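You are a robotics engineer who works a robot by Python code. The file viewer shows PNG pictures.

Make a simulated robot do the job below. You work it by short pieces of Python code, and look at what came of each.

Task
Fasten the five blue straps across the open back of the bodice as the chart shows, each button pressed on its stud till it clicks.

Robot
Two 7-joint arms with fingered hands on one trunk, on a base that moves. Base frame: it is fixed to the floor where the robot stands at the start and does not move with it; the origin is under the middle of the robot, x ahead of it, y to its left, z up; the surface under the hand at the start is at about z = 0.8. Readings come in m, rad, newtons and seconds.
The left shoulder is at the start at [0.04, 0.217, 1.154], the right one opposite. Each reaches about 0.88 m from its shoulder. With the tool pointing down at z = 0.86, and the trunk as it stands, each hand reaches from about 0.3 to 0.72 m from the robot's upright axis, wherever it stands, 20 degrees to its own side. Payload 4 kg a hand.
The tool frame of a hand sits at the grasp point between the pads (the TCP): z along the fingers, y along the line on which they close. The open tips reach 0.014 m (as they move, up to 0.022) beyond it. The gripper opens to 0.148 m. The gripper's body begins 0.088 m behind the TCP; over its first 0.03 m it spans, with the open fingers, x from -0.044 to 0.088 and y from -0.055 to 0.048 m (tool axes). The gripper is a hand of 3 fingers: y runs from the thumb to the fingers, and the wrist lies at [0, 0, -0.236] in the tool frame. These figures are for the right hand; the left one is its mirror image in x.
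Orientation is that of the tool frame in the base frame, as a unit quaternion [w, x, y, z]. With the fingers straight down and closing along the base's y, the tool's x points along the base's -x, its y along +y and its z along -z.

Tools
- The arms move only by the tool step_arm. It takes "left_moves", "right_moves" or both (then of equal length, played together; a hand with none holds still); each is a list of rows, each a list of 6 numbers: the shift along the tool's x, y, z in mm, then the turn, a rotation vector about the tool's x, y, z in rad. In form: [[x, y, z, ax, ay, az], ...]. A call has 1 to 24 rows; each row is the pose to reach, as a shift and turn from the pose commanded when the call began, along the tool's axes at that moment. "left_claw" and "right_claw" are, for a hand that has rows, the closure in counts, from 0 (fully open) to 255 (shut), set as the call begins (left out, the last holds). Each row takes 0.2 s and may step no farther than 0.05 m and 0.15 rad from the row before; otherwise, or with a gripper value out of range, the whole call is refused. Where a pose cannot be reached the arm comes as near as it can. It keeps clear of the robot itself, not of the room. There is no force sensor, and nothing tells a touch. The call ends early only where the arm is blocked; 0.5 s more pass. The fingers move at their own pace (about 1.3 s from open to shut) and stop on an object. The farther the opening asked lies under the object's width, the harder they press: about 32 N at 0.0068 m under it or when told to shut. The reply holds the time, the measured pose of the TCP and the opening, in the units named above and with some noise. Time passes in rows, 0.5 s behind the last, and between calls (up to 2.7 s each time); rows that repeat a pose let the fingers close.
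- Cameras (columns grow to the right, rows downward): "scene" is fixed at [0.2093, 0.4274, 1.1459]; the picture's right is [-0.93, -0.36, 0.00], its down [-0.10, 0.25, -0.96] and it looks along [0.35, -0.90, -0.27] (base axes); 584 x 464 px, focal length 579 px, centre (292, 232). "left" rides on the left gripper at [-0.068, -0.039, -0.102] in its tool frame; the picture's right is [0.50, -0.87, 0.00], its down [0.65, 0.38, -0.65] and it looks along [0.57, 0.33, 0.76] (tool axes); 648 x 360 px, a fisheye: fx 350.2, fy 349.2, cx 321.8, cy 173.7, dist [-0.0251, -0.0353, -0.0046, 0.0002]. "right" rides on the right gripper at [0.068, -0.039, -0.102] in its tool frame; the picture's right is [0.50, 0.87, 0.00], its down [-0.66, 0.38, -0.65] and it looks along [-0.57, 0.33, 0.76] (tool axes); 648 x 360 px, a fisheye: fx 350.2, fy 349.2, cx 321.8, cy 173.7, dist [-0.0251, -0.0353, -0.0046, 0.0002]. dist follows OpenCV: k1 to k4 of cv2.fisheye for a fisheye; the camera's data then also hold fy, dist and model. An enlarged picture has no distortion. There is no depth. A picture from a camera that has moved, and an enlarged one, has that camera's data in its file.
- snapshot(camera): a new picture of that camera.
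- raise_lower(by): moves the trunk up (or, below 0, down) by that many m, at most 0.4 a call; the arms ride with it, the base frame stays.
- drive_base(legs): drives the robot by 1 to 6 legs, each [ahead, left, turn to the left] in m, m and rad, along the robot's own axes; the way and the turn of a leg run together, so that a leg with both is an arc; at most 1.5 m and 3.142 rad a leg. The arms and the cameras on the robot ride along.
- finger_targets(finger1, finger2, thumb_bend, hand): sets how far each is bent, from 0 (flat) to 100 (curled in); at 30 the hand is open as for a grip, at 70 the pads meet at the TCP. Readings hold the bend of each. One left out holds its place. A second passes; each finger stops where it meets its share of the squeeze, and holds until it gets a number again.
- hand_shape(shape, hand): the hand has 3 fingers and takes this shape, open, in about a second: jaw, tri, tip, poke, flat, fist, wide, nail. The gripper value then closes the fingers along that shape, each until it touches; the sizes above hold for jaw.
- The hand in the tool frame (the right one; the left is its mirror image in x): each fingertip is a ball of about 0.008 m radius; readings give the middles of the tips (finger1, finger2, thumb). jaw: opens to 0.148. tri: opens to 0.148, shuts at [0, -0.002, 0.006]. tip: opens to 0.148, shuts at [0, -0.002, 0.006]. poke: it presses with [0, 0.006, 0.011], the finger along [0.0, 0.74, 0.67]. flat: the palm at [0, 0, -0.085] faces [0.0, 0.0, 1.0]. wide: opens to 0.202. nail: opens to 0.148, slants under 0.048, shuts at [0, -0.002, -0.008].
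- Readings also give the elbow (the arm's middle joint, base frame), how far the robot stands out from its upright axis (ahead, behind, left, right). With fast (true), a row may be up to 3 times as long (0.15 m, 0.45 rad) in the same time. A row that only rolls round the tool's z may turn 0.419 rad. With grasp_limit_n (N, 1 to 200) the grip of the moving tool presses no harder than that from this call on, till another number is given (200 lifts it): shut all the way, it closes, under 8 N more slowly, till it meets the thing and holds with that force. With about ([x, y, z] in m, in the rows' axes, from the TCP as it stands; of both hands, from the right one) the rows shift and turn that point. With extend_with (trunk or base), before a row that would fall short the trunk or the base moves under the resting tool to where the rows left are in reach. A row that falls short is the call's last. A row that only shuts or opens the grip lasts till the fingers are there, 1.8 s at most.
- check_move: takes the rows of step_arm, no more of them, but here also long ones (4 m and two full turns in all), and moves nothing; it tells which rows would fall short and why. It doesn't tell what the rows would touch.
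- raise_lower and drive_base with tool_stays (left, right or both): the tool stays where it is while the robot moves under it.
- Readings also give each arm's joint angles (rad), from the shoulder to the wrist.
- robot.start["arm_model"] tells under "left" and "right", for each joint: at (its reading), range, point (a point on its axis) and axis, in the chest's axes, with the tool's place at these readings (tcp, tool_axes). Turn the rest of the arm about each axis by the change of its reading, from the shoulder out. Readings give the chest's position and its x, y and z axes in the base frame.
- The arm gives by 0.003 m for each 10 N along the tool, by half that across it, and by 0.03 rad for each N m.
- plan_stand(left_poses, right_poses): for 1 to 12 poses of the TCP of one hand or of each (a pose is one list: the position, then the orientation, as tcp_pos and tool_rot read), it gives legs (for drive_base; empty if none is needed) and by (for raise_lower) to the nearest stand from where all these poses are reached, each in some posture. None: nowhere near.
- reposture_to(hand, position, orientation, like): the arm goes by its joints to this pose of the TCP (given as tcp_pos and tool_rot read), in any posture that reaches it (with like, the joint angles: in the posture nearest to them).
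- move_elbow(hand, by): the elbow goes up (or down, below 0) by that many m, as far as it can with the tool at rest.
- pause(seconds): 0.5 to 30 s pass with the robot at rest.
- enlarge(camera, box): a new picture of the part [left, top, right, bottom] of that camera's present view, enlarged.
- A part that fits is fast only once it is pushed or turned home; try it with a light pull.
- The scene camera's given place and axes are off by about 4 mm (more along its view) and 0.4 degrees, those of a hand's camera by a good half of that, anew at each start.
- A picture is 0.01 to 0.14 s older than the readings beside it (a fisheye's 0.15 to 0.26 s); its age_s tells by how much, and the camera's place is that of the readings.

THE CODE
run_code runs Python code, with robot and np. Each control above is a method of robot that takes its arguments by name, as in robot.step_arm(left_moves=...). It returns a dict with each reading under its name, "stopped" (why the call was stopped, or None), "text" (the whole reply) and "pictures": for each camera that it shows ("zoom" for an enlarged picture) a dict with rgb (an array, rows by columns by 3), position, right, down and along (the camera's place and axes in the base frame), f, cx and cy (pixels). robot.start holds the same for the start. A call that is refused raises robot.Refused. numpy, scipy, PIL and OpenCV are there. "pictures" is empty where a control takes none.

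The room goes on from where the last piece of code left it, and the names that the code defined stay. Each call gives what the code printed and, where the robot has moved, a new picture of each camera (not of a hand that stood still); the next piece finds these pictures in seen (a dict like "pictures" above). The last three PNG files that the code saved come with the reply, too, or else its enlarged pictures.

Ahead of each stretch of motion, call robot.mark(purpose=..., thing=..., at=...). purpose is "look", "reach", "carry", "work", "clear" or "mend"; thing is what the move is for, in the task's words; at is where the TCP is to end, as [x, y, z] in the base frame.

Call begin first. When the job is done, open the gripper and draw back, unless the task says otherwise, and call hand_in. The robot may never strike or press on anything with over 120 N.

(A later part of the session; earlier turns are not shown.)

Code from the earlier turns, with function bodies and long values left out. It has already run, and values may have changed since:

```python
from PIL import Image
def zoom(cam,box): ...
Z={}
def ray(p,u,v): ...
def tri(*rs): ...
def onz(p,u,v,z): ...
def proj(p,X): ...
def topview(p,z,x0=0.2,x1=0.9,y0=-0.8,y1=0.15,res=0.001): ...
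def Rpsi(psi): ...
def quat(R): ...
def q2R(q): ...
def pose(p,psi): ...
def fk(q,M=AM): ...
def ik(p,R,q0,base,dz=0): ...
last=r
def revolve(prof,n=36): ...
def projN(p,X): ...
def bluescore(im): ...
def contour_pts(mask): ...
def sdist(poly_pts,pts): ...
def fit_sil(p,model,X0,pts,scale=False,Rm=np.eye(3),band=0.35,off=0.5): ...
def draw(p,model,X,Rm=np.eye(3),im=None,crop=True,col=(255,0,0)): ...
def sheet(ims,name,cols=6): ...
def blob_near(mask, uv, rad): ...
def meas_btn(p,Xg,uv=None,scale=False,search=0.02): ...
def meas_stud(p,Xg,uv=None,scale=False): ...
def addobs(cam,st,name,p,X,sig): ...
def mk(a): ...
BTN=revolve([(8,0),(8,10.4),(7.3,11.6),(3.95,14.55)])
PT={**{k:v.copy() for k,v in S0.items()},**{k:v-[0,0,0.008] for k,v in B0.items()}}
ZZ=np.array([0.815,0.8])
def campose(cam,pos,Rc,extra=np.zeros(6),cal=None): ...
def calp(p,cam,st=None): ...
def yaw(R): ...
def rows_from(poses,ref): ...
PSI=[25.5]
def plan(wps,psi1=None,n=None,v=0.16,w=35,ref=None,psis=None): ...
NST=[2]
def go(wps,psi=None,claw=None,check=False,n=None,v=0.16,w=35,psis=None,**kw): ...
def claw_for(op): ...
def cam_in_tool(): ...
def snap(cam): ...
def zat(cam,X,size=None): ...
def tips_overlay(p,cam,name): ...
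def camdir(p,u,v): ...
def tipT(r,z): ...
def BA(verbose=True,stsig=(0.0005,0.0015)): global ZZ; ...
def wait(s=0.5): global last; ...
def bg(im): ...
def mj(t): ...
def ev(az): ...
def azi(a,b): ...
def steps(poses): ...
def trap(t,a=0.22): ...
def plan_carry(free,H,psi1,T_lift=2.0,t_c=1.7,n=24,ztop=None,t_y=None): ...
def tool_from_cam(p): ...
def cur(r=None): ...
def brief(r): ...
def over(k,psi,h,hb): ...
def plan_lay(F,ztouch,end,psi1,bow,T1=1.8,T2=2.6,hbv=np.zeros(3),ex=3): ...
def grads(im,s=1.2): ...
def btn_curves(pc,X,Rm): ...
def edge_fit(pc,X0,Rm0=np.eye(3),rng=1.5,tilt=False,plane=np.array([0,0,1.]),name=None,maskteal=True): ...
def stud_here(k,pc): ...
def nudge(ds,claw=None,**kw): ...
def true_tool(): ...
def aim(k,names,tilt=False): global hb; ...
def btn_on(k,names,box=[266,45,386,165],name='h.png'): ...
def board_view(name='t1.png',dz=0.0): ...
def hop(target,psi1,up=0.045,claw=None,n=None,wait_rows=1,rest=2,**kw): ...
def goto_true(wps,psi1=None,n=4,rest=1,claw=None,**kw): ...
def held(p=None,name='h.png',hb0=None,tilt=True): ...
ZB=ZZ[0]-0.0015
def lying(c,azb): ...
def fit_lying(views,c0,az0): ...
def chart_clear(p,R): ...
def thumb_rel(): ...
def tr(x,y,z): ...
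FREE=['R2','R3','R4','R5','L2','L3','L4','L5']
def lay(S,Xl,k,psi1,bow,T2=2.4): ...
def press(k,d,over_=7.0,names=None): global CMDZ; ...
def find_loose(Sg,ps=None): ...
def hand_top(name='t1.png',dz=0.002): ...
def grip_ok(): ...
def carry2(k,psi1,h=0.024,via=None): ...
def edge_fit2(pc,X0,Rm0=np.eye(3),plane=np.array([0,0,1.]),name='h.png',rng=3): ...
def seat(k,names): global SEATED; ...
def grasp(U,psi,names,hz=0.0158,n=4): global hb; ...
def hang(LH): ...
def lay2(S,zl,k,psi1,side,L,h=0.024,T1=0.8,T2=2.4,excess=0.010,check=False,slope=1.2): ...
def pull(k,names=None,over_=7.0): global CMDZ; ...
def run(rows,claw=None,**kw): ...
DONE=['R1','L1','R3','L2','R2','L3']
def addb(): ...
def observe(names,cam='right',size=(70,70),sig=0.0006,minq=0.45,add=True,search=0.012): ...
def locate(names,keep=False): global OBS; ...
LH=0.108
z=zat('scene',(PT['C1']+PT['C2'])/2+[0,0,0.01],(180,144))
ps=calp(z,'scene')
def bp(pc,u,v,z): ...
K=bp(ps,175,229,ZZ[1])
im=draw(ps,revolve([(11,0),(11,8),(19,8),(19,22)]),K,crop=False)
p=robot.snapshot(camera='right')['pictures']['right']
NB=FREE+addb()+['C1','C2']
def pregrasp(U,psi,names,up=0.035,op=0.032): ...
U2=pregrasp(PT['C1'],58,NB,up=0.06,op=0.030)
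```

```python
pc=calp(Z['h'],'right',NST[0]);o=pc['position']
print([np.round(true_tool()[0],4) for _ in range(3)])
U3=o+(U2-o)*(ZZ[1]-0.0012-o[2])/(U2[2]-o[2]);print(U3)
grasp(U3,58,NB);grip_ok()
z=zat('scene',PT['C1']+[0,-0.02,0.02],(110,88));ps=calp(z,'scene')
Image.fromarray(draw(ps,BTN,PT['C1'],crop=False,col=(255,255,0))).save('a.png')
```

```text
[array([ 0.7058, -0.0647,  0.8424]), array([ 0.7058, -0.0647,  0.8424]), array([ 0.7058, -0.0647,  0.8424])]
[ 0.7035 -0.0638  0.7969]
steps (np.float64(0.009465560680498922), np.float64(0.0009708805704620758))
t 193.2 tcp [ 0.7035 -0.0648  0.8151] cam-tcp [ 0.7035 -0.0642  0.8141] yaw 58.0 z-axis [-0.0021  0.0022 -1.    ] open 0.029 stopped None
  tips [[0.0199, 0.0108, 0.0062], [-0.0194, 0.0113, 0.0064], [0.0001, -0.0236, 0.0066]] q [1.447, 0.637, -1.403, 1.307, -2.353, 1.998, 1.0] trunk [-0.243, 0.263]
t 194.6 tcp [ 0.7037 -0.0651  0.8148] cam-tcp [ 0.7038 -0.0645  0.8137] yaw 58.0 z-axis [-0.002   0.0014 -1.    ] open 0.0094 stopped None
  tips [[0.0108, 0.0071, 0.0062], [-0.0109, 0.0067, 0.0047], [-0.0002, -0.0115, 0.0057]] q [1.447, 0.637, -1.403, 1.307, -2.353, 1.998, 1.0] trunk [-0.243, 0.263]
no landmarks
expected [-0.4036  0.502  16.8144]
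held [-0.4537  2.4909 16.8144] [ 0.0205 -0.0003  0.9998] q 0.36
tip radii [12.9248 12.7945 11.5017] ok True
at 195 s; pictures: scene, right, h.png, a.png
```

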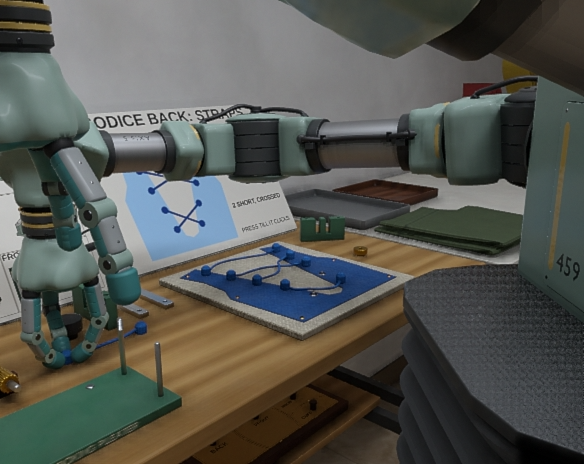

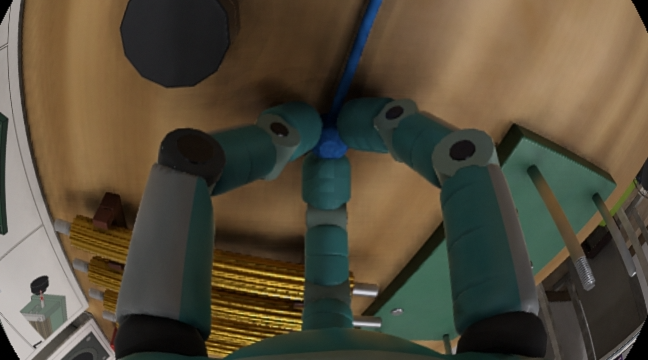

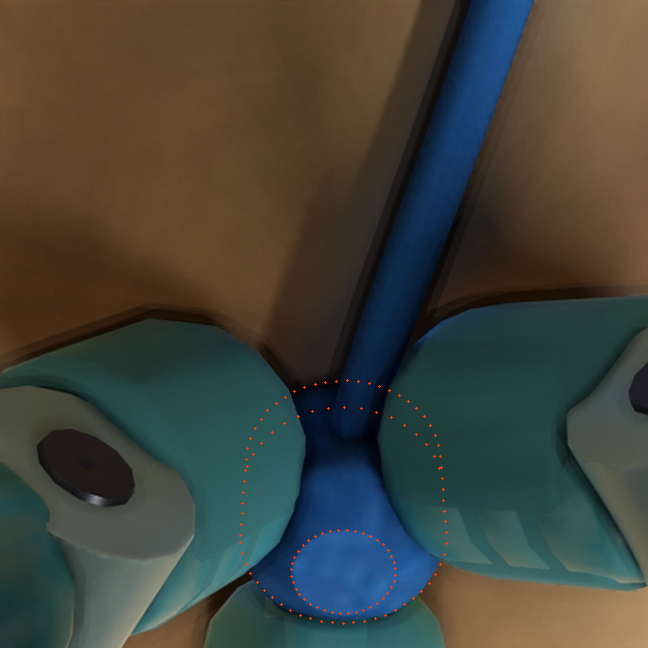

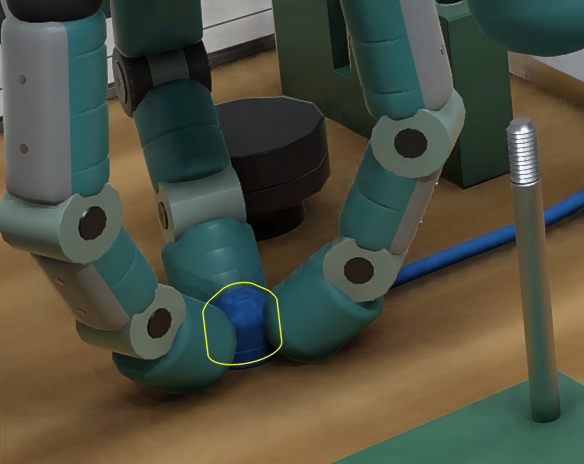

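```python
hb=np.array([-0.0002,0.0023,0.0163])
S=np.array([0.5365,-0.4195,ZB]);psi1=68
H=S+[0,0,LH+0.025]-Rpsi(psi1)@hb
poses=plan_carry(PT['C2'],H,psi1,T_lift=1.6,t_c=1.3,n=22,ztop=0.966);poses+=[poses[-1]]*2
print(steps(poses),H)
robot.mark(purpose='carry',thing='second short strap',at=list(over('L5',75,0.024,hb)))
run(rows_from(poses,cur()));PSI[0]=psi1
```

```text
(np.float64(0.03827695804325878), np.float64(0.012837989613431168)) [ 0.5386 -0.4205  0.9596]
t 200.1 tcp [ 0.5374 -0.4206  0.9612] cam-tcp [ 0.5378 -0.422   0.9597] yaw 67.9 z-axis [-0.0003 -0.004  -1.    ] open 0.0094 stopped None
  tips [[0.0108, 0.0071, 0.0062], [-0.0116, 0.0059, 0.0052], [-0.0002, -0.0112, 0.0061]] q [1.997, 1.637, -1.527, 2.005, -2.524, 2.677, 0.106] trunk [-0.243, 0.263]
at 200 s; pictures: scene, right
```

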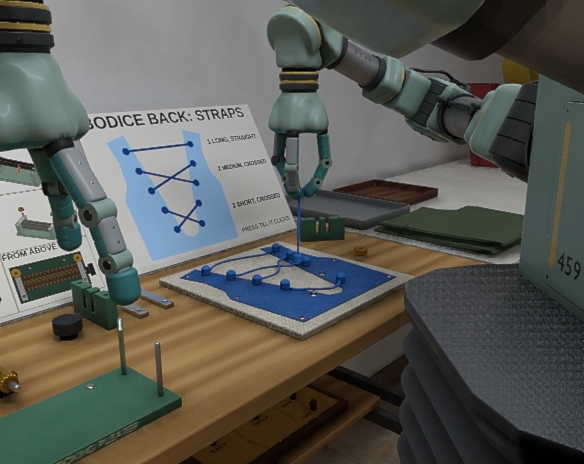

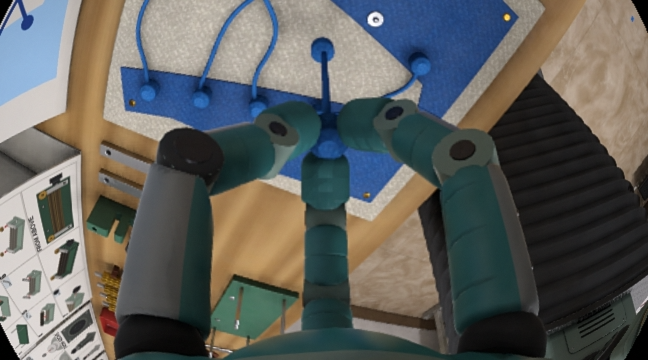

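```python
NST[0]+=1
NB=FREE+addb()
locate(NB);t,R=true_tool();hb,ax,q,_=held(tilt=True);print(hb*1e3,ax,q)
Xg=t+R@hb-[0,0,LH];print('plumb',Xg)
ps=calp(zat('scene',Xg+[0,0,0.007],(60,48)),'scene');pc=calp(zat('right',Xg+[0,0,0.007],(90,90)),'right',NST[0])
Image.fromarray(draw(ps,BTN,Xg,crop=False)).save('a.png');Image.fromarray(draw(pc,BTN,Xg,crop=False)).save('b.png')
lay2(S,Xg[2],'L5',75,side=1,L=0.106,T2=2.0,check=True)
```

```text
R4 q 0.90 shift [-0.81 -1.18 -0.13]
bL1 q 0.63 shift [-1.13 -1.49  0.  ]
bL2 q 0.62 shift [-1.25 -1.57  0.  ]
bR5 q 0.69 shift [-0.71 -1.34  0.  ]
station delta [-0.8053  0.8489  0.075  -1.0103 -0.6075 -0.5939] res [0.1 0.3 0.5 0.1]
[-0.0564  1.4735 16.3   ] [-0.0027  0.0278  0.9996] 0.4171939902791342
plumb [ 0.5372 -0.4205  0.8361]
half angle 35, exit az 270
(np.float64(0.02220855164448169), np.float64(0.011189850853476463)) 17
[ 0.5384 -0.4209  0.9564] 130
[ 0.5382 -0.4205  0.947 ] 120
[ 0.538  -0.4202  0.9375] 111
[ 0.5379 -0.42    0.9336] 107
[ 0.5357 -0.4192  0.9333] 107
[ 0.5294 -0.4164  0.9321] 106
[ 0.5203 -0.411   0.929 ] 104
[ 0.5099 -0.4026  0.9219] 101
[ 0.5004 -0.3913  0.9085] 95
[ 0.4931 -0.3784  0.892 ] 90
[ 0.4887 -0.3657  0.8763] 88
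[ 0.4868 -0.3553  0.8635] 90
[ 0.4864 -0.3485  0.8551] 93
[ 0.4864 -0.3461  0.8521] 94
[ 0.4864 -0.3461  0.8521] 94
[ 0.4864 -0.3461  0.8521] 94
[ 0.4864 -0.3461  0.8521] 94
at 201 s; pictures: h.png, a.png, b.png
```

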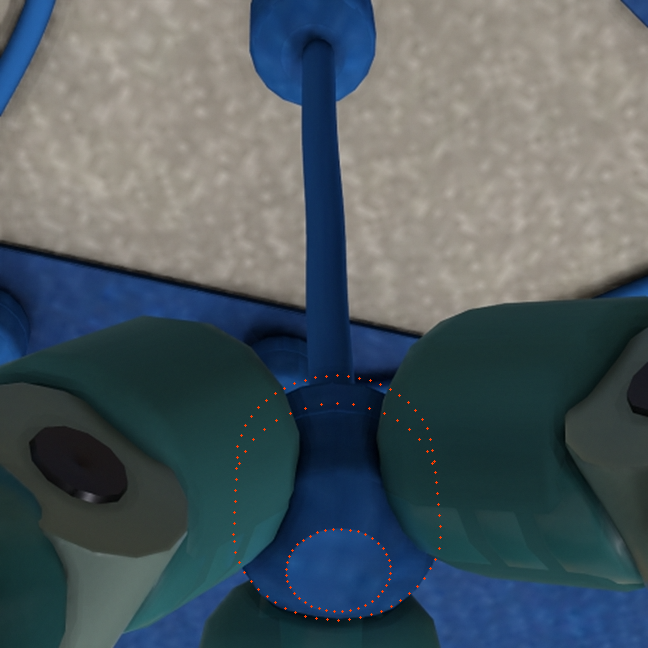

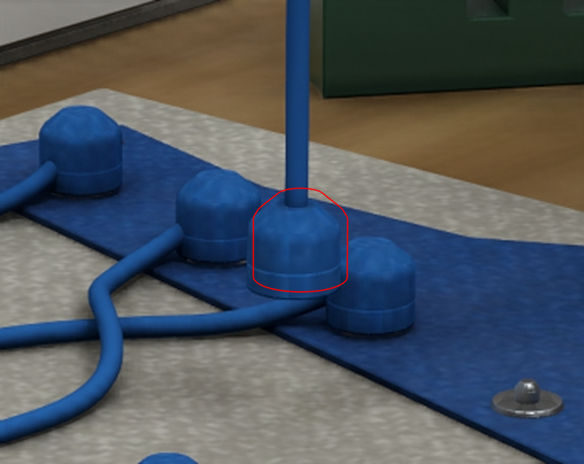

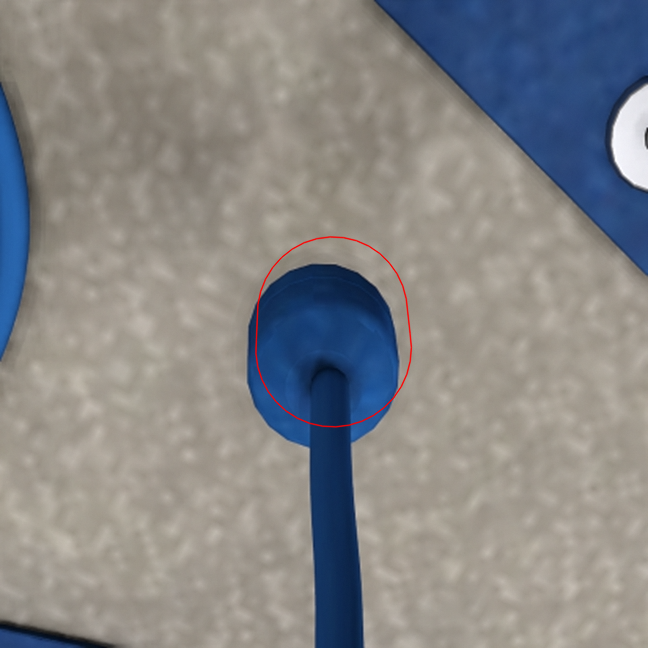

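```python
hb=np.array([-0.0001,0.0017,0.0163])
lay2(S,0.8355,'L5',73,side=1,L=0.106,T2=2.0)
d=aim('L5',NB)
z=zat('scene',PT['L5']+[0.015,-0.02,0.014],(90,72));ps=calp(z,'scene');t,R=true_tool()
Image.fromarray(draw(ps,BTN,t+R@hb,crop=False,col=(255,255,0))).save('a.png')
board_view('t1.png',dz=0.001)
```

```text
half angle 35, exit az 270
(np.float64(0.022292555414313357), np.float64(0.007994069680606614)) 17
t 204.1 tcp [ 0.4854 -0.3462  0.8518] cam-tcp [ 0.4863 -0.3452  0.8517] yaw 73.2 z-axis [ 0.0043  0.001  -1.    ] open 0.0094 stopped None
  tips [[0.0108, 0.0071, 0.0062], [-0.0113, 0.0065, 0.0053], [0.0001, -0.0105, 0.0047]] q [1.923, 1.649, -1.833, 2.368, -2.206, 2.025, 0.787] trunk [-0.243, 0.263]
L5 q 0.63 shift [0.15 0.25 0.11]
bL2 q 0.70 shift [-0.69  0.52  0.  ]
bL3 q 0.61 shift [-0.31  0.45  0.  ]
bL4 q 0.65 shift [-0.05  0.58  0.  ]
station delta [ 0.2983 -0.0399 -0.9995  0.2423 -0.6442  0.4778] res [0.4 0.3 0.2 0.7]
held [-0.6323  1.8706 16.3   ] axis [-0.0111 -0.0276  0.9996] q 0.40 | true tool [ 0.4862 -0.3459  0.8524] | stud here [ 0.4849 -0.3457  0.8118] q 0.63 map [ 0.485  -0.3457  0.8118]
to stud (mm) [  0.1995  -0.9272 -24.3384]
at 204 s; pictures: scene, right, h.png, a.png, t1.png
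```

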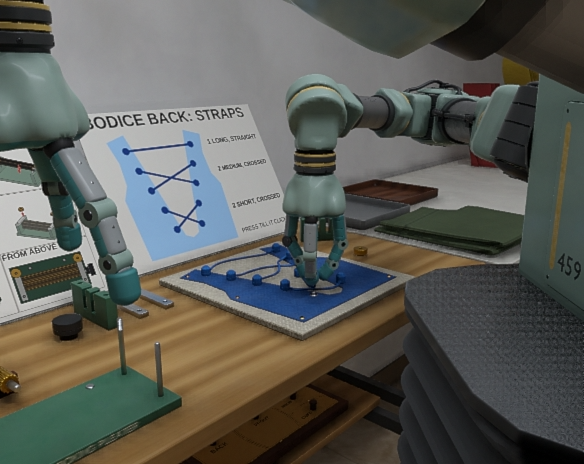

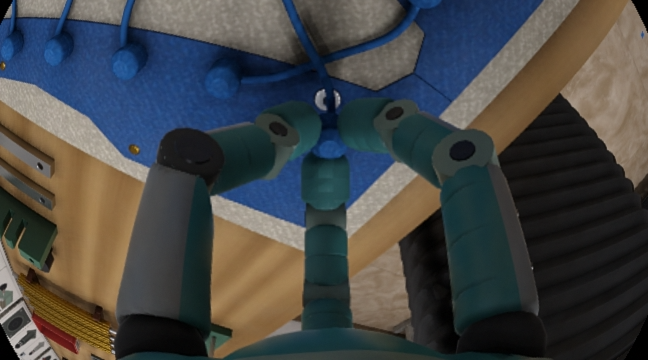

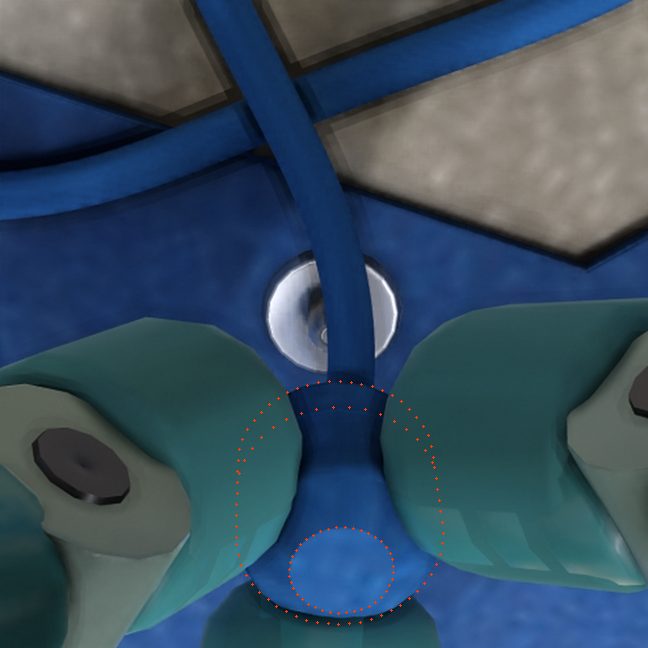

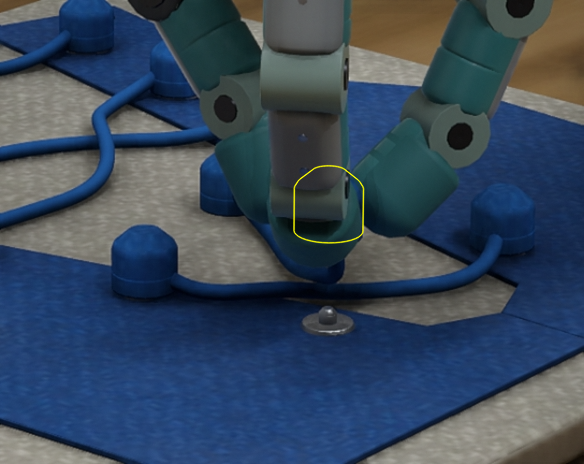

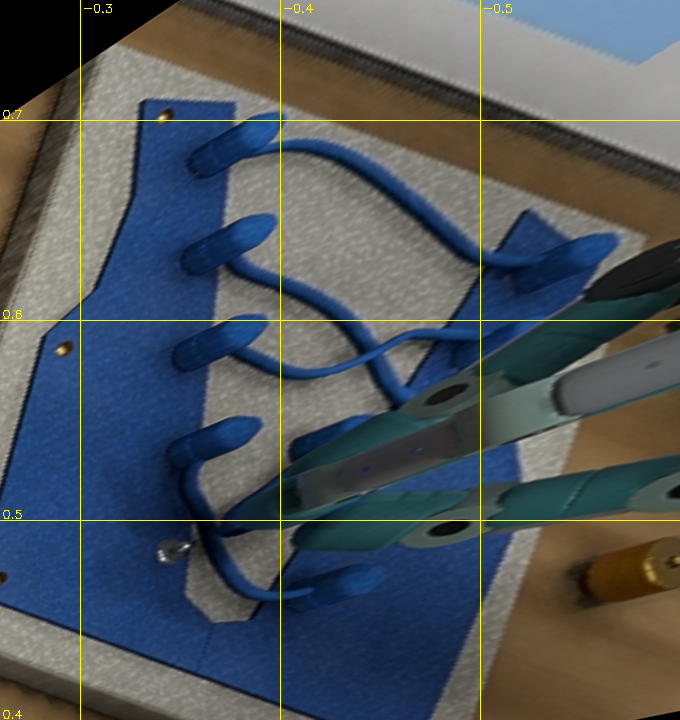

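```python
hb=np.array([-0.0004,0.0018,0.0163]);t,R=true_tool();d=(PT['L5']-(t+R@hb))*1e3;print(d)
robot.mark(purpose='work',thing='second short strap button on stud L5',at=list(over('L5',73,0.0012,hb)))
NB=['R4']+addb()
press('L5',d,over_=7.5,names=NB);print(SEATED)
z=zat('scene',PT['L5']+[0.01,-0.01,0.01],(70,56));ps=calp(z,'scene')
Image.fromarray(draw(ps,BTN,PT['L5']+[0,0,0.0012],crop=False,col=(255,255,0))).save('a.png')
```

```text
[  0.2791  -0.7083 -24.3382]
t 206.0 tcp [ 0.4857 -0.3463  0.8306] cam-tcp [ 0.4852 -0.3469  0.83  ] yaw 73.1 z-axis [ 0.0028 -0.0027 -1.    ] open 0.0098 stopped None
  tips [[0.0108, 0.0066, 0.0046], [-0.0114, 0.0047, 0.0053], [-0.0002, -0.0107, 0.0065]] q [1.868, 1.649, -1.878, 2.361, -2.224, 1.923, 0.833] trunk [-0.243, 0.263]
bL2 q 0.75 shift [-0.76  0.41  0.  ]
bL3 q 0.70 shift [-0.68  0.45  0.  ]
bL4 q 0.72 shift [-0.89  0.49  0.  ]
station delta [-0.7227 -0.5141 -0.1138  0.3587 -0.4444 -0.2655] res [0.2 0.3 0.3]
PRESSED: tool [ 0.4861 -0.3472  0.8298] load 27 N lift -0.10 side 0.18 axis [-0.0047  0.0044  1.    ] q 0.46
True
at 206 s; pictures: scene, right, h2.png, a.png
```

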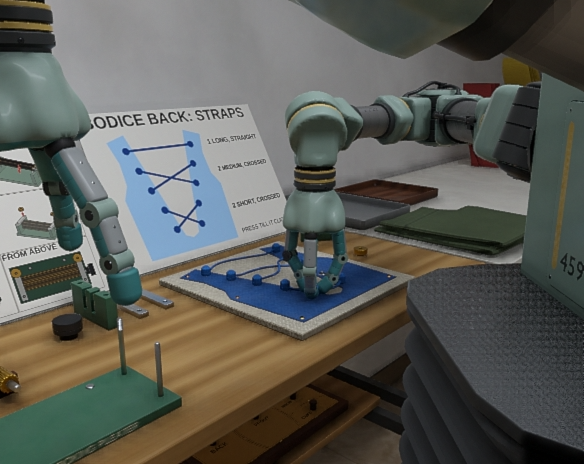

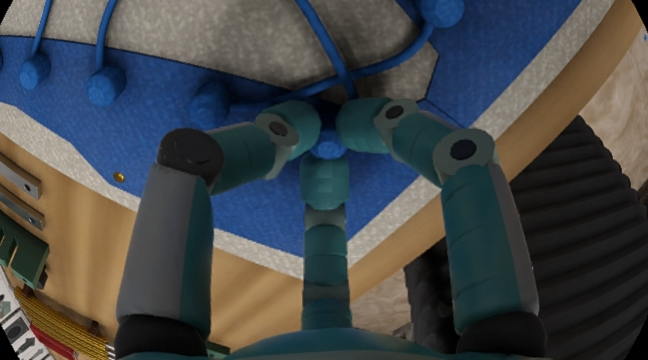

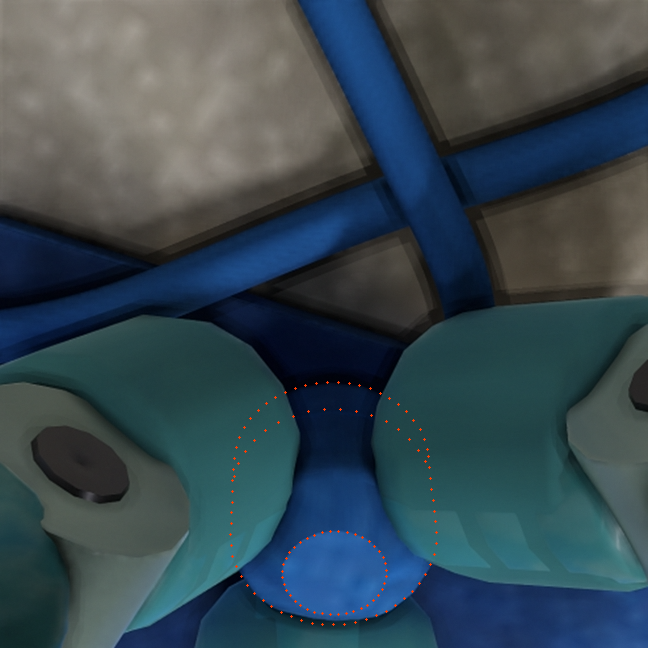

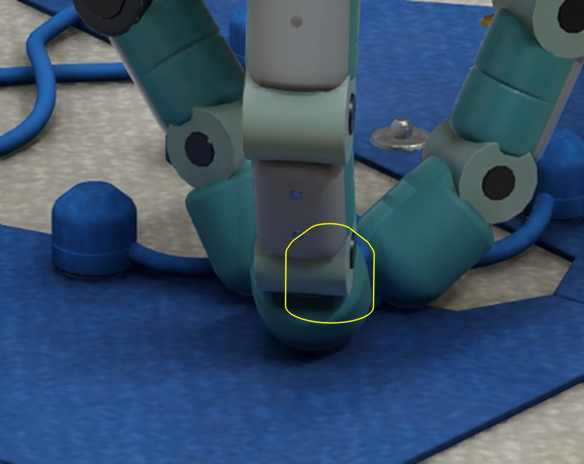

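```python
pull('L5',NB,over_=7.5)
z=zat('scene',np.array([0.515,-0.39,0.82]),(110,88));Image.fromarray(z['rgb']).save('b.png')
```

```text
t 207.5 tcp [ 0.4851 -0.3463  0.8345] cam-tcp [ 0.4856 -0.3455  0.8338] yaw 73.1 z-axis [ 0.0057  0.0015 -1.    ] open 0.0097 stopped None
  tips [[0.0118, 0.0068, 0.0057], [-0.0119, 0.0061, 0.0053], [-0.0005, -0.0129, 0.0057]] q [1.871, 1.655, -1.861, 2.37, -2.218, 1.939, 0.826] trunk [-0.243, 0.263]
bL2 q 0.70 shift [2.75 3.2  0.  ]
bL3 q 0.64 shift [1.44 3.24 0.  ]
bL4 q 0.63 shift [-0.04  3.39  0.  ]
station delta [-0.4302 -3.125   1.47    0.813   0.5986  0.5724] res [0.2 0.4 0.5]
true tool [ 0.4863 -0.3469  0.8306] cmd z 0.8335 | off if seated (mm) [ 0.1405 -0.2522] = lift of -0.39 mm q 0.49
at 207 s; pictures: scene, right, h.png, a.png, b.png
```

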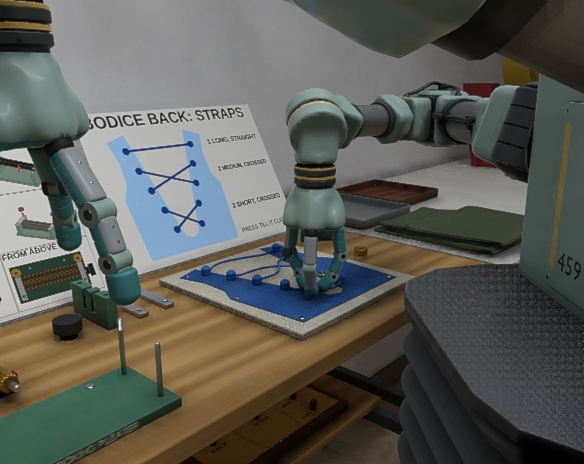

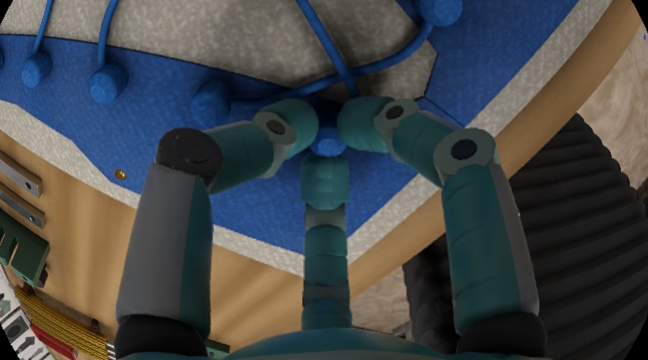

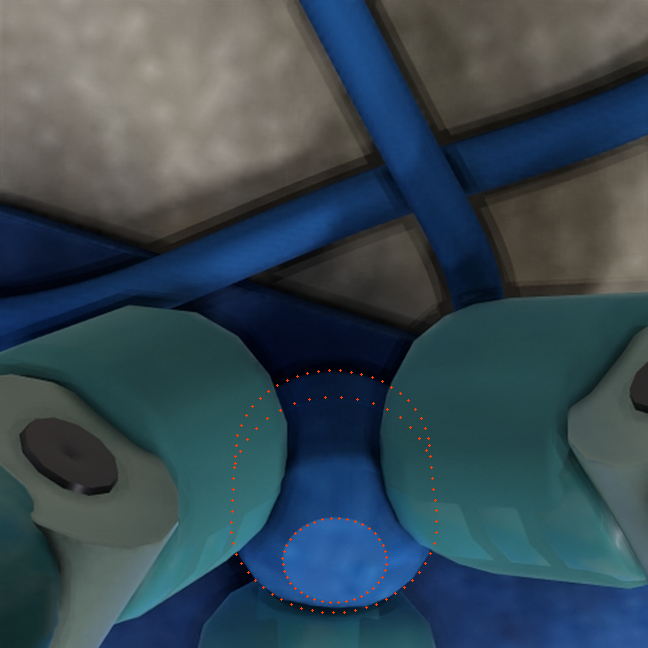

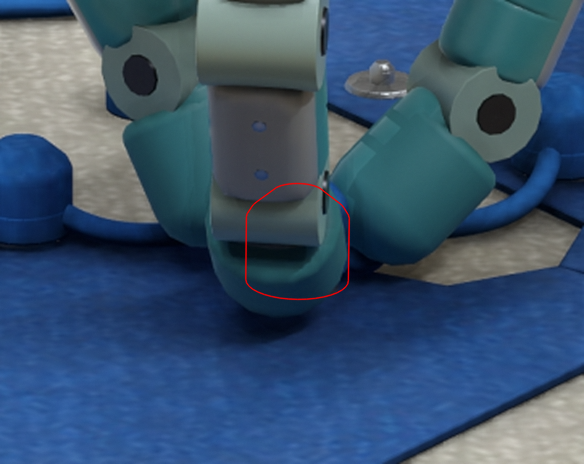

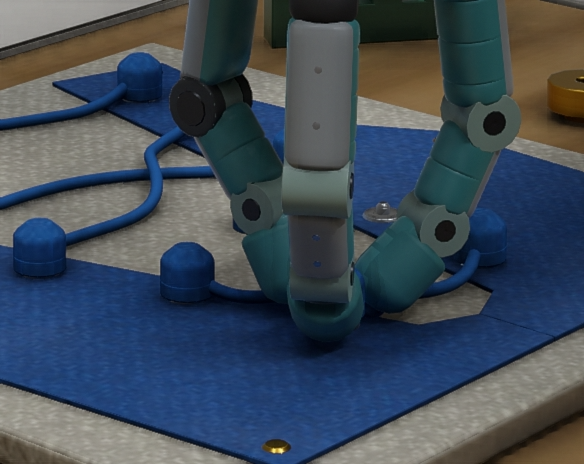

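```python
import cv2
A=np.array(Image.open('h2.png').convert('RGB'));B=np.array(Image.open('h.png').convert('RGB'))
def trk(A,B,u,v,r=35,s=35):
    a=cv2.GaussianBlur(A,(0,0),2).astype(np.float32);b=cv2.GaussianBlur(B,(0,0),2).astype(np.float32)
    T=a[v-r:v+r,u-r:u+r];u0,v0=max(0,u-r-s),max(0,v-r-s);W=b[v0:v+r+s,u0:u+r+s]
    m=cv2.matchTemplate(W,T,cv2.TM_CCOEFF_NORMED);j,i=np.unravel_index(m.argmax(),m.shape);return (u0+i-(u-r),v0+j-(v-r),round(float(m.max()),2))
for n,(u,v) in dict(cross=(430,190),edge_cord=(170,260),tri=(340,285),tex1=(100,90),tex2=(220,110),tex3=(560,250),tex4=(520,70),top=(335,575)).items(): print(n,(u,v),trk(A,B,u,v))
z=zat('scene',PT['L5']+[0,0,0.008],(32,26));ps=calp(z,'scene')
Image.fromarray(draw(ps,BTN,PT['L5']+[0,0,0.0012],crop=False,col=(255,255,0))).save('a.png')
Image.fromarray(np.clip(z['rgb']*1.8,0,255).astype(np.uint8)).save('b.png')
p=robot.snapshot(camera='left')['pictures']['left'];Image.fromarray(p['rgb']).save('c.png')
```

```text
cross (430, 190) (np.int64(0), np.int64(-15), 0.95)
edge_cord (170, 260) (np.int64(1), np.int64(-11), 1.0)
tri (340, 285) (np.int64(-2), np.int64(-12), 0.99)
tex1 (100, 90) (np.int64(3), np.int64(-10), 0.98)
tex2 (220, 110) (np.int64(1), np.int64(-10), 0.99)
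tex3 (560, 250) (np.int64(-2), np.int64(-10), 0.96)
tex4 (520, 70) (np.int64(-1), np.int64(-8), 0.96)
top (335, 575) (np.int64(0), np.int64(-13), 0.97)
at 207 s; pictures: a.png, b.png, c.png
```

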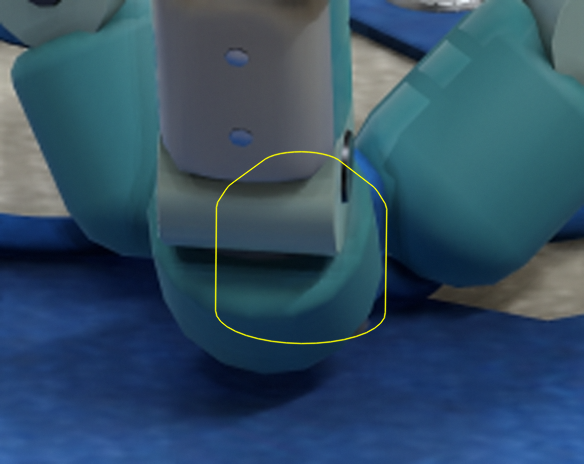

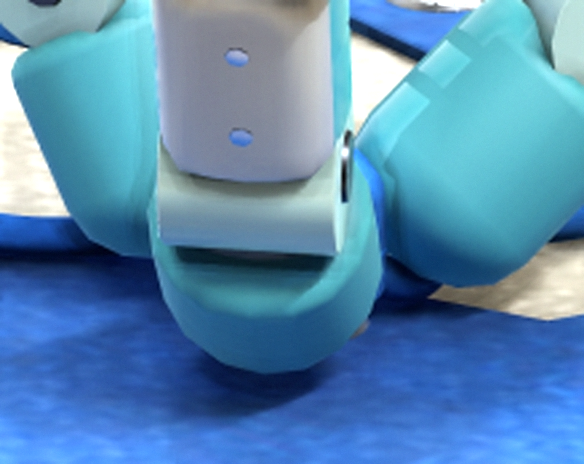

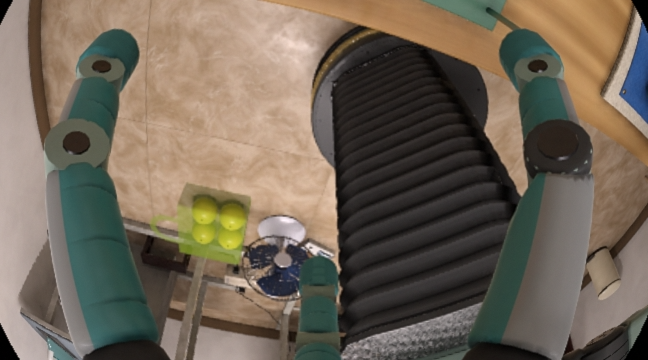

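```python
NST[0]+=1
btn_on('L5',NB)
C=np.array(Image.open('h.png').convert('RGB'))
for n,(u,v) in dict(edge_cord=(170,260),tri=(340,285),tex1=(100,90),tex3=(560,250),top=(335,575)).items(): print(n,(u,v),trk(A,C,u,v,s=45))
r=robot.snapshot(camera='right');print(r['text'][:900]);print({k:v for k,v in r['pictures']['right'].items() if k!='rgb'})
z=zat('scene',PT['L5']+[0,0,0.008],(32,26));ps=calp(z,'scene')
Image.fromarray(np.clip(draw(ps,BTN,PT['L5']+[0,0,0.0012],crop=False,col=(255,255,0))*1.6,0,255).astype(np.uint8)).save('a.png')
```

```text
bL2 q 0.70 shift [2.75 3.22 0.  ]
bL3 q 0.64 shift [1.42 3.22 0.  ]
bL4 q 0.63 shift [-0.04  3.4   0.  ]
station delta [-0.4276 -3.123   1.4541  0.8079  0.6057  0.5856] res [0.2 0.4 0.5]
true tool [ 0.4863 -0.3469  0.8306] cmd z 0.8335 | off if seated (mm) [ 0.1533 -0.2529] = lift of -0.40 mm q 0.49
edge_cord (170, 260) (np.int64(1), np.int64(-11), 1.0)
tri (340, 285) (np.int64(-2), np.int64(-12), 0.99)
tex1 (100, 90) (np.int64(3), np.int64(-10), 0.98)
tex3 (560, 250) (np.int64(-2), np.int64(-10), 0.96)
top (335, 575) (np.int64(0), np.int64(-13), 0.97)
taken
{'position': array([ 0.5028, -0.4223,  0.9352]), 'right': array([-0.9738, -0.2273, -0.0059]), 'down': array([-0.1755,  0.7352,  0.6547]), 'along': array([-0.1445,  0.6387, -0.7558]), 'f': 350.2, 'cx': 321.8, 'cy': 173.7, 'fy': 349.2, 'dist': array([-0.0251, -0.0353, -0.0046,  0.0002]), 'model': 'fisheye', 'age_s': 0.218}
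at 207 s; pictures: h.png, a.png
```

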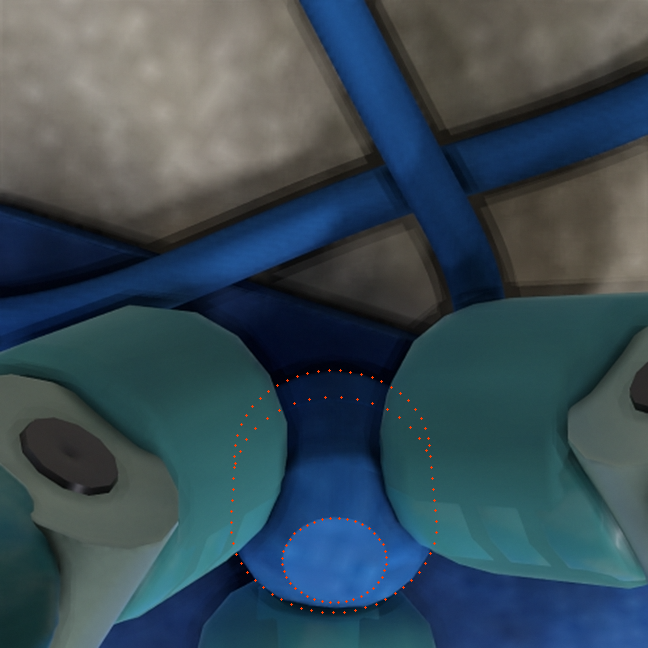

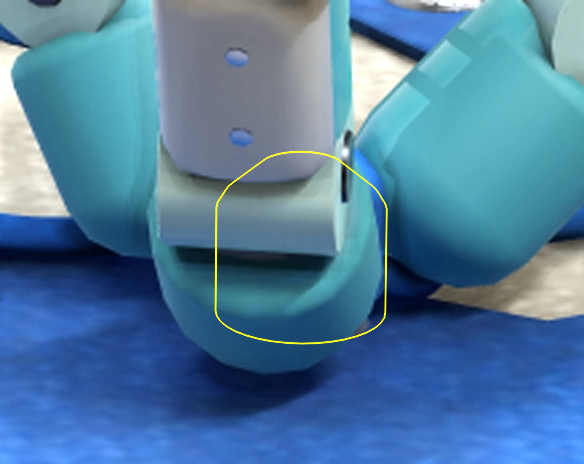

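```python
r=robot.pause(seconds=0.5);last=r;NST[0]+=1
print(r['right_tcp_pos'],r['right_fingertips'])
btn_on('L5',NB)
C=np.array(Image.open('h.png').convert('RGB'))
for n,(u,v) in dict(edge_cord=(170,260),tri=(340,285),tex1=(100,90),tex3=(560,250),top=(335,575)).items(): print(n,(u,v),trk(A,C,u,v,s=45))
z=zat('scene',PT['L5']+[0,0,0.008],(32,26));ps=calp(z,'scene')
Image.fromarray(np.clip(draw(ps,BTN,PT['L5']+[0,0,0.0012],crop=False,col=(255,255,0))*1.6,0,255).astype(np.uint8)).save('a.png')
```

```text
[0.4852, -0.3465, 0.8343] [[0.0118, 0.0068, 0.0057], [-0.0119, 0.0061, 0.0053], [-0.0005, -0.0129, 0.0057]]
bL2 q 0.76 shift [-0.03  1.51  0.  ]
bL3 q 0.70 shift [-0.21  1.52  0.  ]
bL4 q 0.70 shift [-0.59  1.56  0.  ]
station delta [-0.4101 -1.2997 -0.1934  0.6919 -0.3021  0.1694] res [0.1 0.2 0.2]
true tool [ 0.4864 -0.3467  0.8329] cmd z 0.8335 | off if seated (mm) [-0.6984  1.6695] = lift of 2.51 mm q 0.50
edge_cord (170, 260) (np.int64(5), np.int64(-24), 0.99)
tri (340, 285) (np.int64(-1), np.int64(-24), 0.99)
tex1 (100, 90) (np.int64(8), np.int64(-22), 0.97)
tex3 (560, 250) (np.int64(-2), np.int64(-23), 0.86)
top (335, 575) (np.int64(6), np.int64(-10), 0.92)
at 208 s; pictures: scene, h.png, a.png
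```

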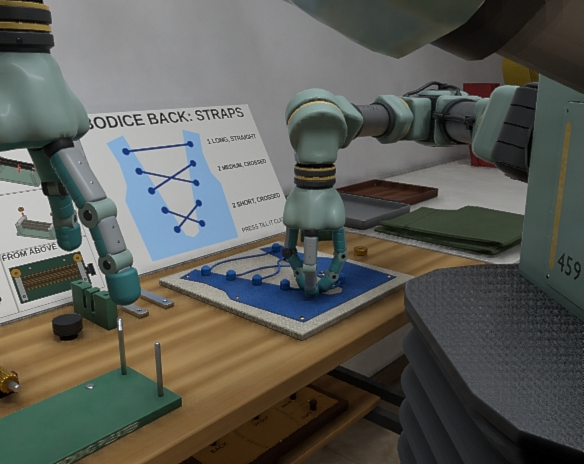

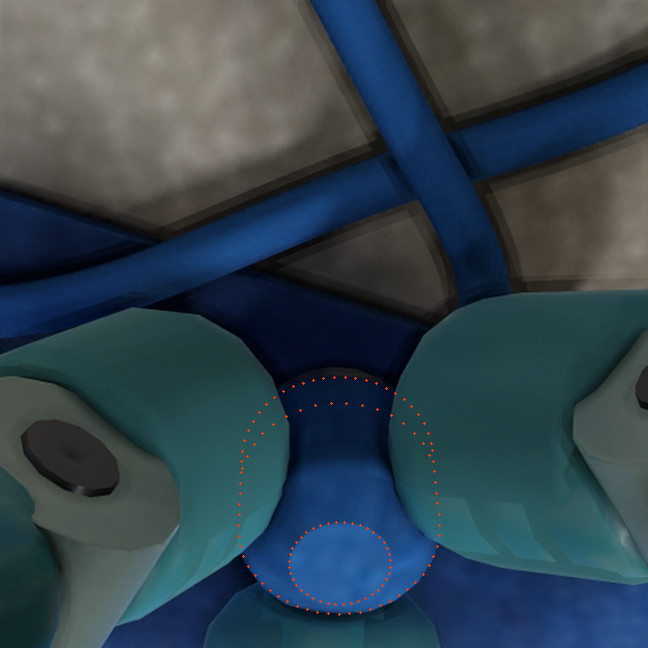

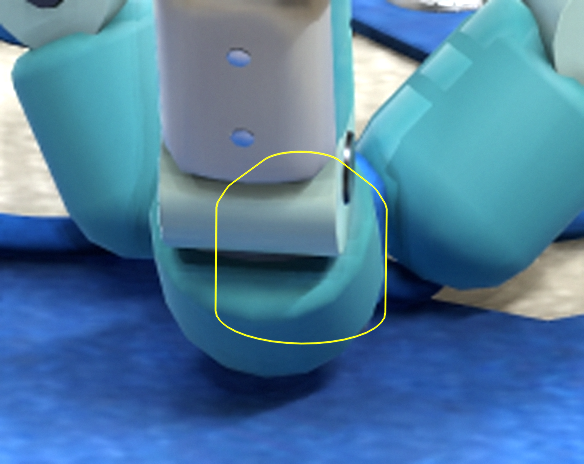

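```python
robot.mark(purpose='mend',thing='second short strap button on stud L5',at=list(over('L5',73,0.0012,hb)))
nudge([[0,0,0],[0,0,0],[0,0,0],[0,0,3],[0,0,6],[0,0,6],[0,0,6]],claw=247,grasp_limit_n=200)
hb=np.array([-0.0004,0.0018,0.0170])
d=aim('L5',NB,tilt=True);grip_ok()
z=zat('scene',PT['L5']+[0,0,0.012],(36,29));ps=calp(z,'scene');t,R=true_tool()
Image.fromarray(np.clip(draw(ps,BTN,t+R@hb,crop=False,col=(255,255,0))*1.6,0,255).astype(np.uint8)).save('a.png')
```

```text
t 209.7 tcp [ 0.4853 -0.3454  0.8382] cam-tcp [ 0.4866 -0.3464  0.8384] yaw 73.2 z-axis [ 0.0045  0.0002 -1.    ] open 0.0089 stopped None
  tips [[0.0123, 0.0065, 0.0056], [-0.0109, 0.0055, 0.005], [0.0, -0.0116, 0.0056]] q [1.878, 1.655, -1.845, 2.37, -2.213, 1.963, 0.813] trunk [-0.243, 0.263]
bL2 q 0.75 shift [1.32 1.03 0.  ]
bL3 q 0.71 shift [1.11 0.96 0.  ]
bL4 q 0.69 shift [0.77 0.88 0.  ]
station delta [ 0.7039 -0.6298  0.2189  0.211   0.1863  1.0231] res [0.2 0.2 0.2]
held [-0.6529  1.9171 17.    ] axis [-0.0097 -0.0225  0.9997] q 0.47 | true tool [ 0.4859 -0.3469  0.8378] | stud here [ 0.485  -0.3462  0.8118] q 0.27 map [ 0.485  -0.3457  0.8118]
to stud (mm) [ 0.6313 -0.0028 -9.0682]
tip radii [13.9119 12.209  11.6   ] ok False
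at 210 s; pictures: scene, right, h.png, a.png
```

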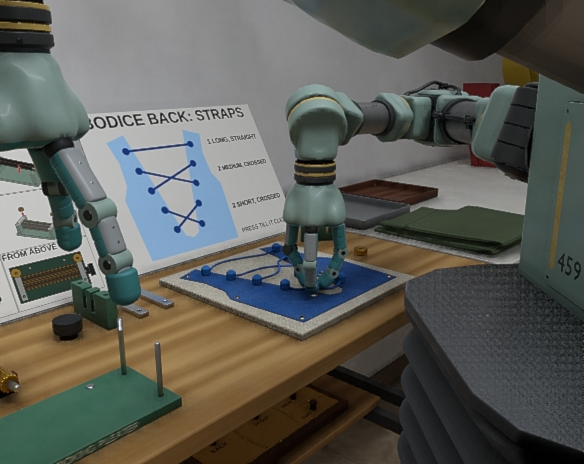

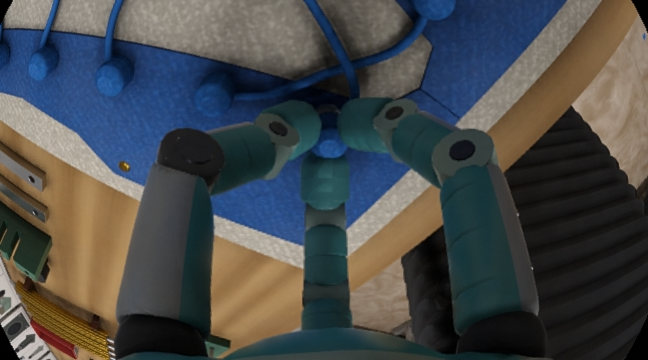

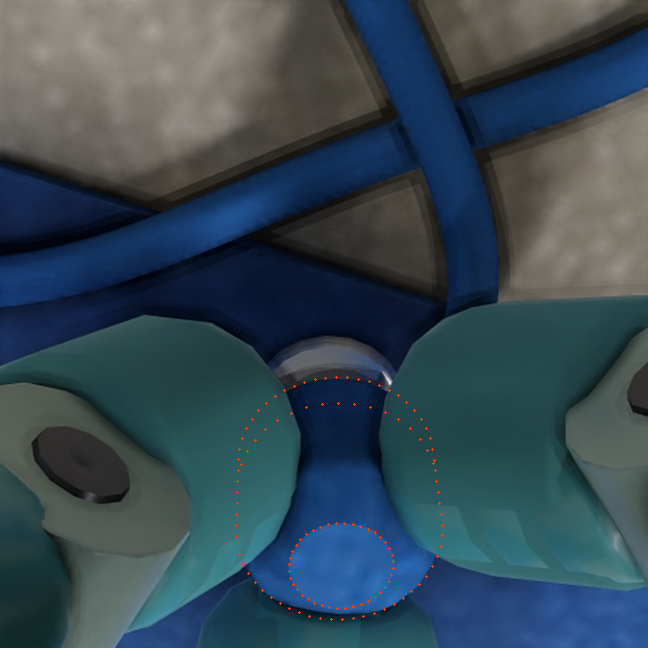

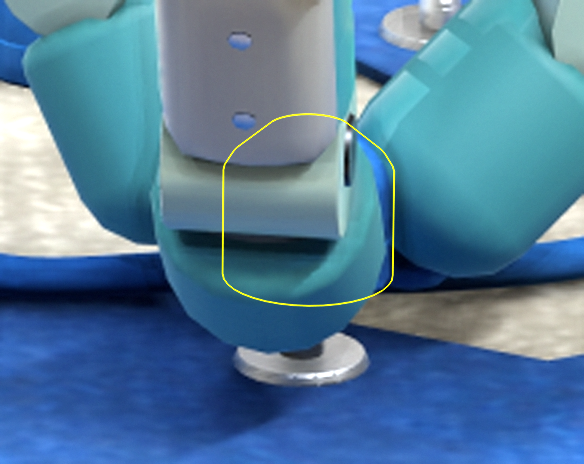

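```python
robot.mark(purpose='work',thing='second short strap button on stud L5',at=list(over('L5',73,0.0012,hb)))
z0=true_tool()[0][2];CMDZ=z0-0.0074
nudge([[0.5,0,-3],[0.5,0,-6],[0.5,0,-7.4],[0.5,0,-7.4]])
btn_on('L5',NB)
z=zat('scene',PT['L5']+[0,0,0.008],(32,26));ps=calp(z,'scene')
Image.fromarray(np.clip(draw(ps,BTN,PT['L5']+[0,0,0.0012],crop=False,col=(255,255,0))*1.6,0,255).astype(np.uint8)).save('a.png')
```

```text
t 211.1 tcp [ 0.4864 -0.3468  0.8324] cam-tcp [ 0.4871 -0.3478  0.8314] yaw 73.2 z-axis [ 0.0046 -0.0011 -1.    ] open 0.0089 stopped None
  tips [[0.0123, 0.0065, 0.0056], [-0.0109, 0.0055, 0.005], [0.0, -0.0116, 0.0056]] q [1.864, 1.655, -1.857, 2.367, -2.218, 1.934, 0.826] trunk [-0.243, 0.263]
bL2 q 0.71 shift [-0.33 -0.93  0.  ]
bL3 q 0.63 shift [-0.04 -0.98  0.  ]
bL4 q 0.65 shift [ 0.08 -1.03  0.  ]
station delta [ 0.0539  0.8313  0.1013 -0.4375 -0.1704  0.0871] res [0.2 0.2 0.2]
true tool [ 0.4869 -0.3471  0.8319] cmd z 0.8304 | off if seated (mm) [-0.1202  0.7736] = lift of 1.09 mm q 0.46
at 211 s; pictures: scene, right, h.png, a.png
```

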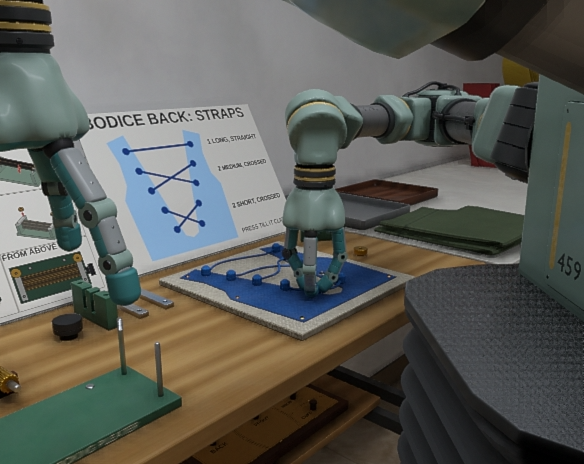

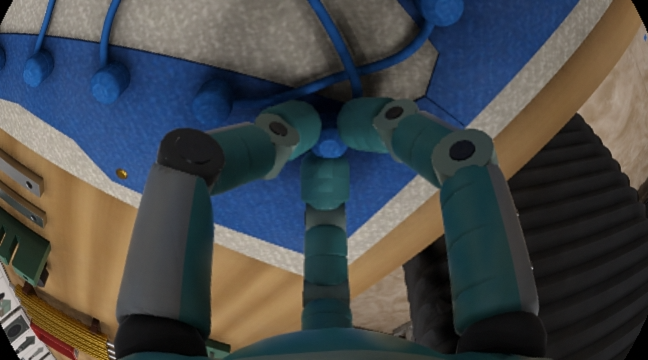

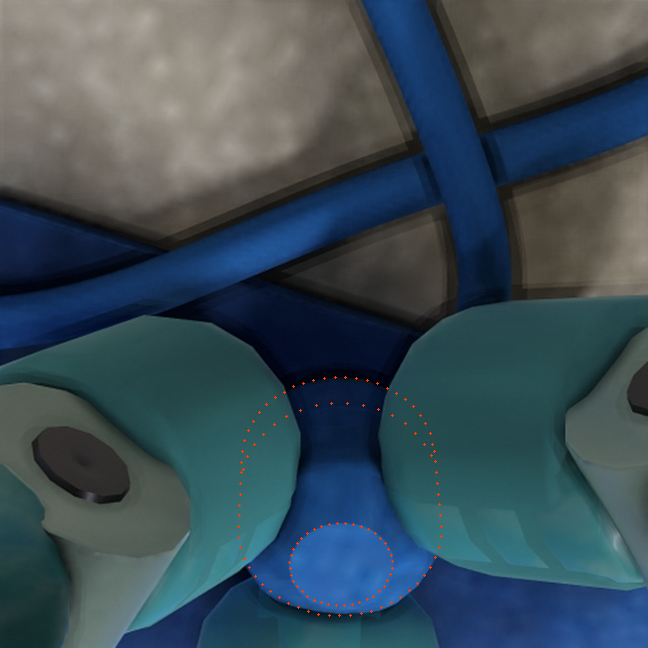

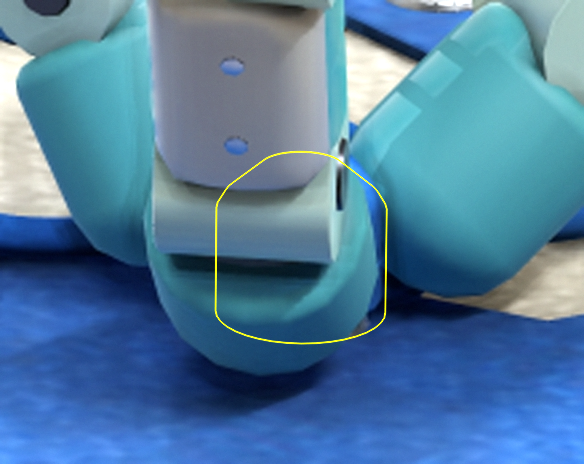

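```python
nudge([[0,0,-2.5],[0,0,-5.5],[0,0,-8],[0,0,-8],[0,0,-8]]);CMDZ-=0.008
seat('L5',NB);print(SEATED,CMDZ)
z=zat('scene',PT['L5']+[0,0,0.008],(32,26));ps=calp(z,'scene')
Image.fromarray(np.clip(draw(ps,BTN,PT['L5']+[0,0,0.0012],crop=False,col=(255,255,0))*1.6,0,255).astype(np.uint8)).save('a.png')
ims=[]
for k in ['L1','L2','L3','L4','R1']:
    z=zat('scene',PT[k]+[0,0,0.007],(24,19));ps=calp(z,'scene')
    ims.append(np.clip(draw(ps,BTN,PT[k]+[0,0,0.0012],crop=False,col=(255,255,0))*1.7,0,255).astype(np.uint8))
h=min(i.shape[0] for i in ims);ims=[i[:h] for i in ims]+[np.zeros_like(ims[0][:h])]
Image.fromarray(np.vstack([np.hstack(ims[:3]),np.hstack(ims[3:])])).save('b.png')
```

```text
t 212.4 tcp [ 0.4858 -0.3468  0.8298] cam-tcp [ 0.486  -0.3461  0.8279] yaw 73.1 z-axis [ 0.0029 -0.0026 -1.    ] open 0.0098 stopped None
  tips [[0.0111, 0.0078, 0.0046], [-0.0114, 0.005, 0.0052], [-0.0001, -0.0114, 0.0047]] q [1.854, 1.651, -1.861, 2.361, -2.222, 1.923, 0.827] trunk [-0.243, 0.263]
bL2 q 0.69 shift [-3.06 -0.13  0.  ]
station delta [-1.2927  0.1604 -1.4703  0.2046 -1.2847 -0.3364] res [0.2]
PRESSED: tool [ 0.4876 -0.3466  0.8292] load 22 N lift -0.20 side -1.02 axis [0.0036 0.0007 1.    ] q 0.42
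False 0.8224405528253423
at 212 s; pictures: scene, h2.png, a.png, b.png
```

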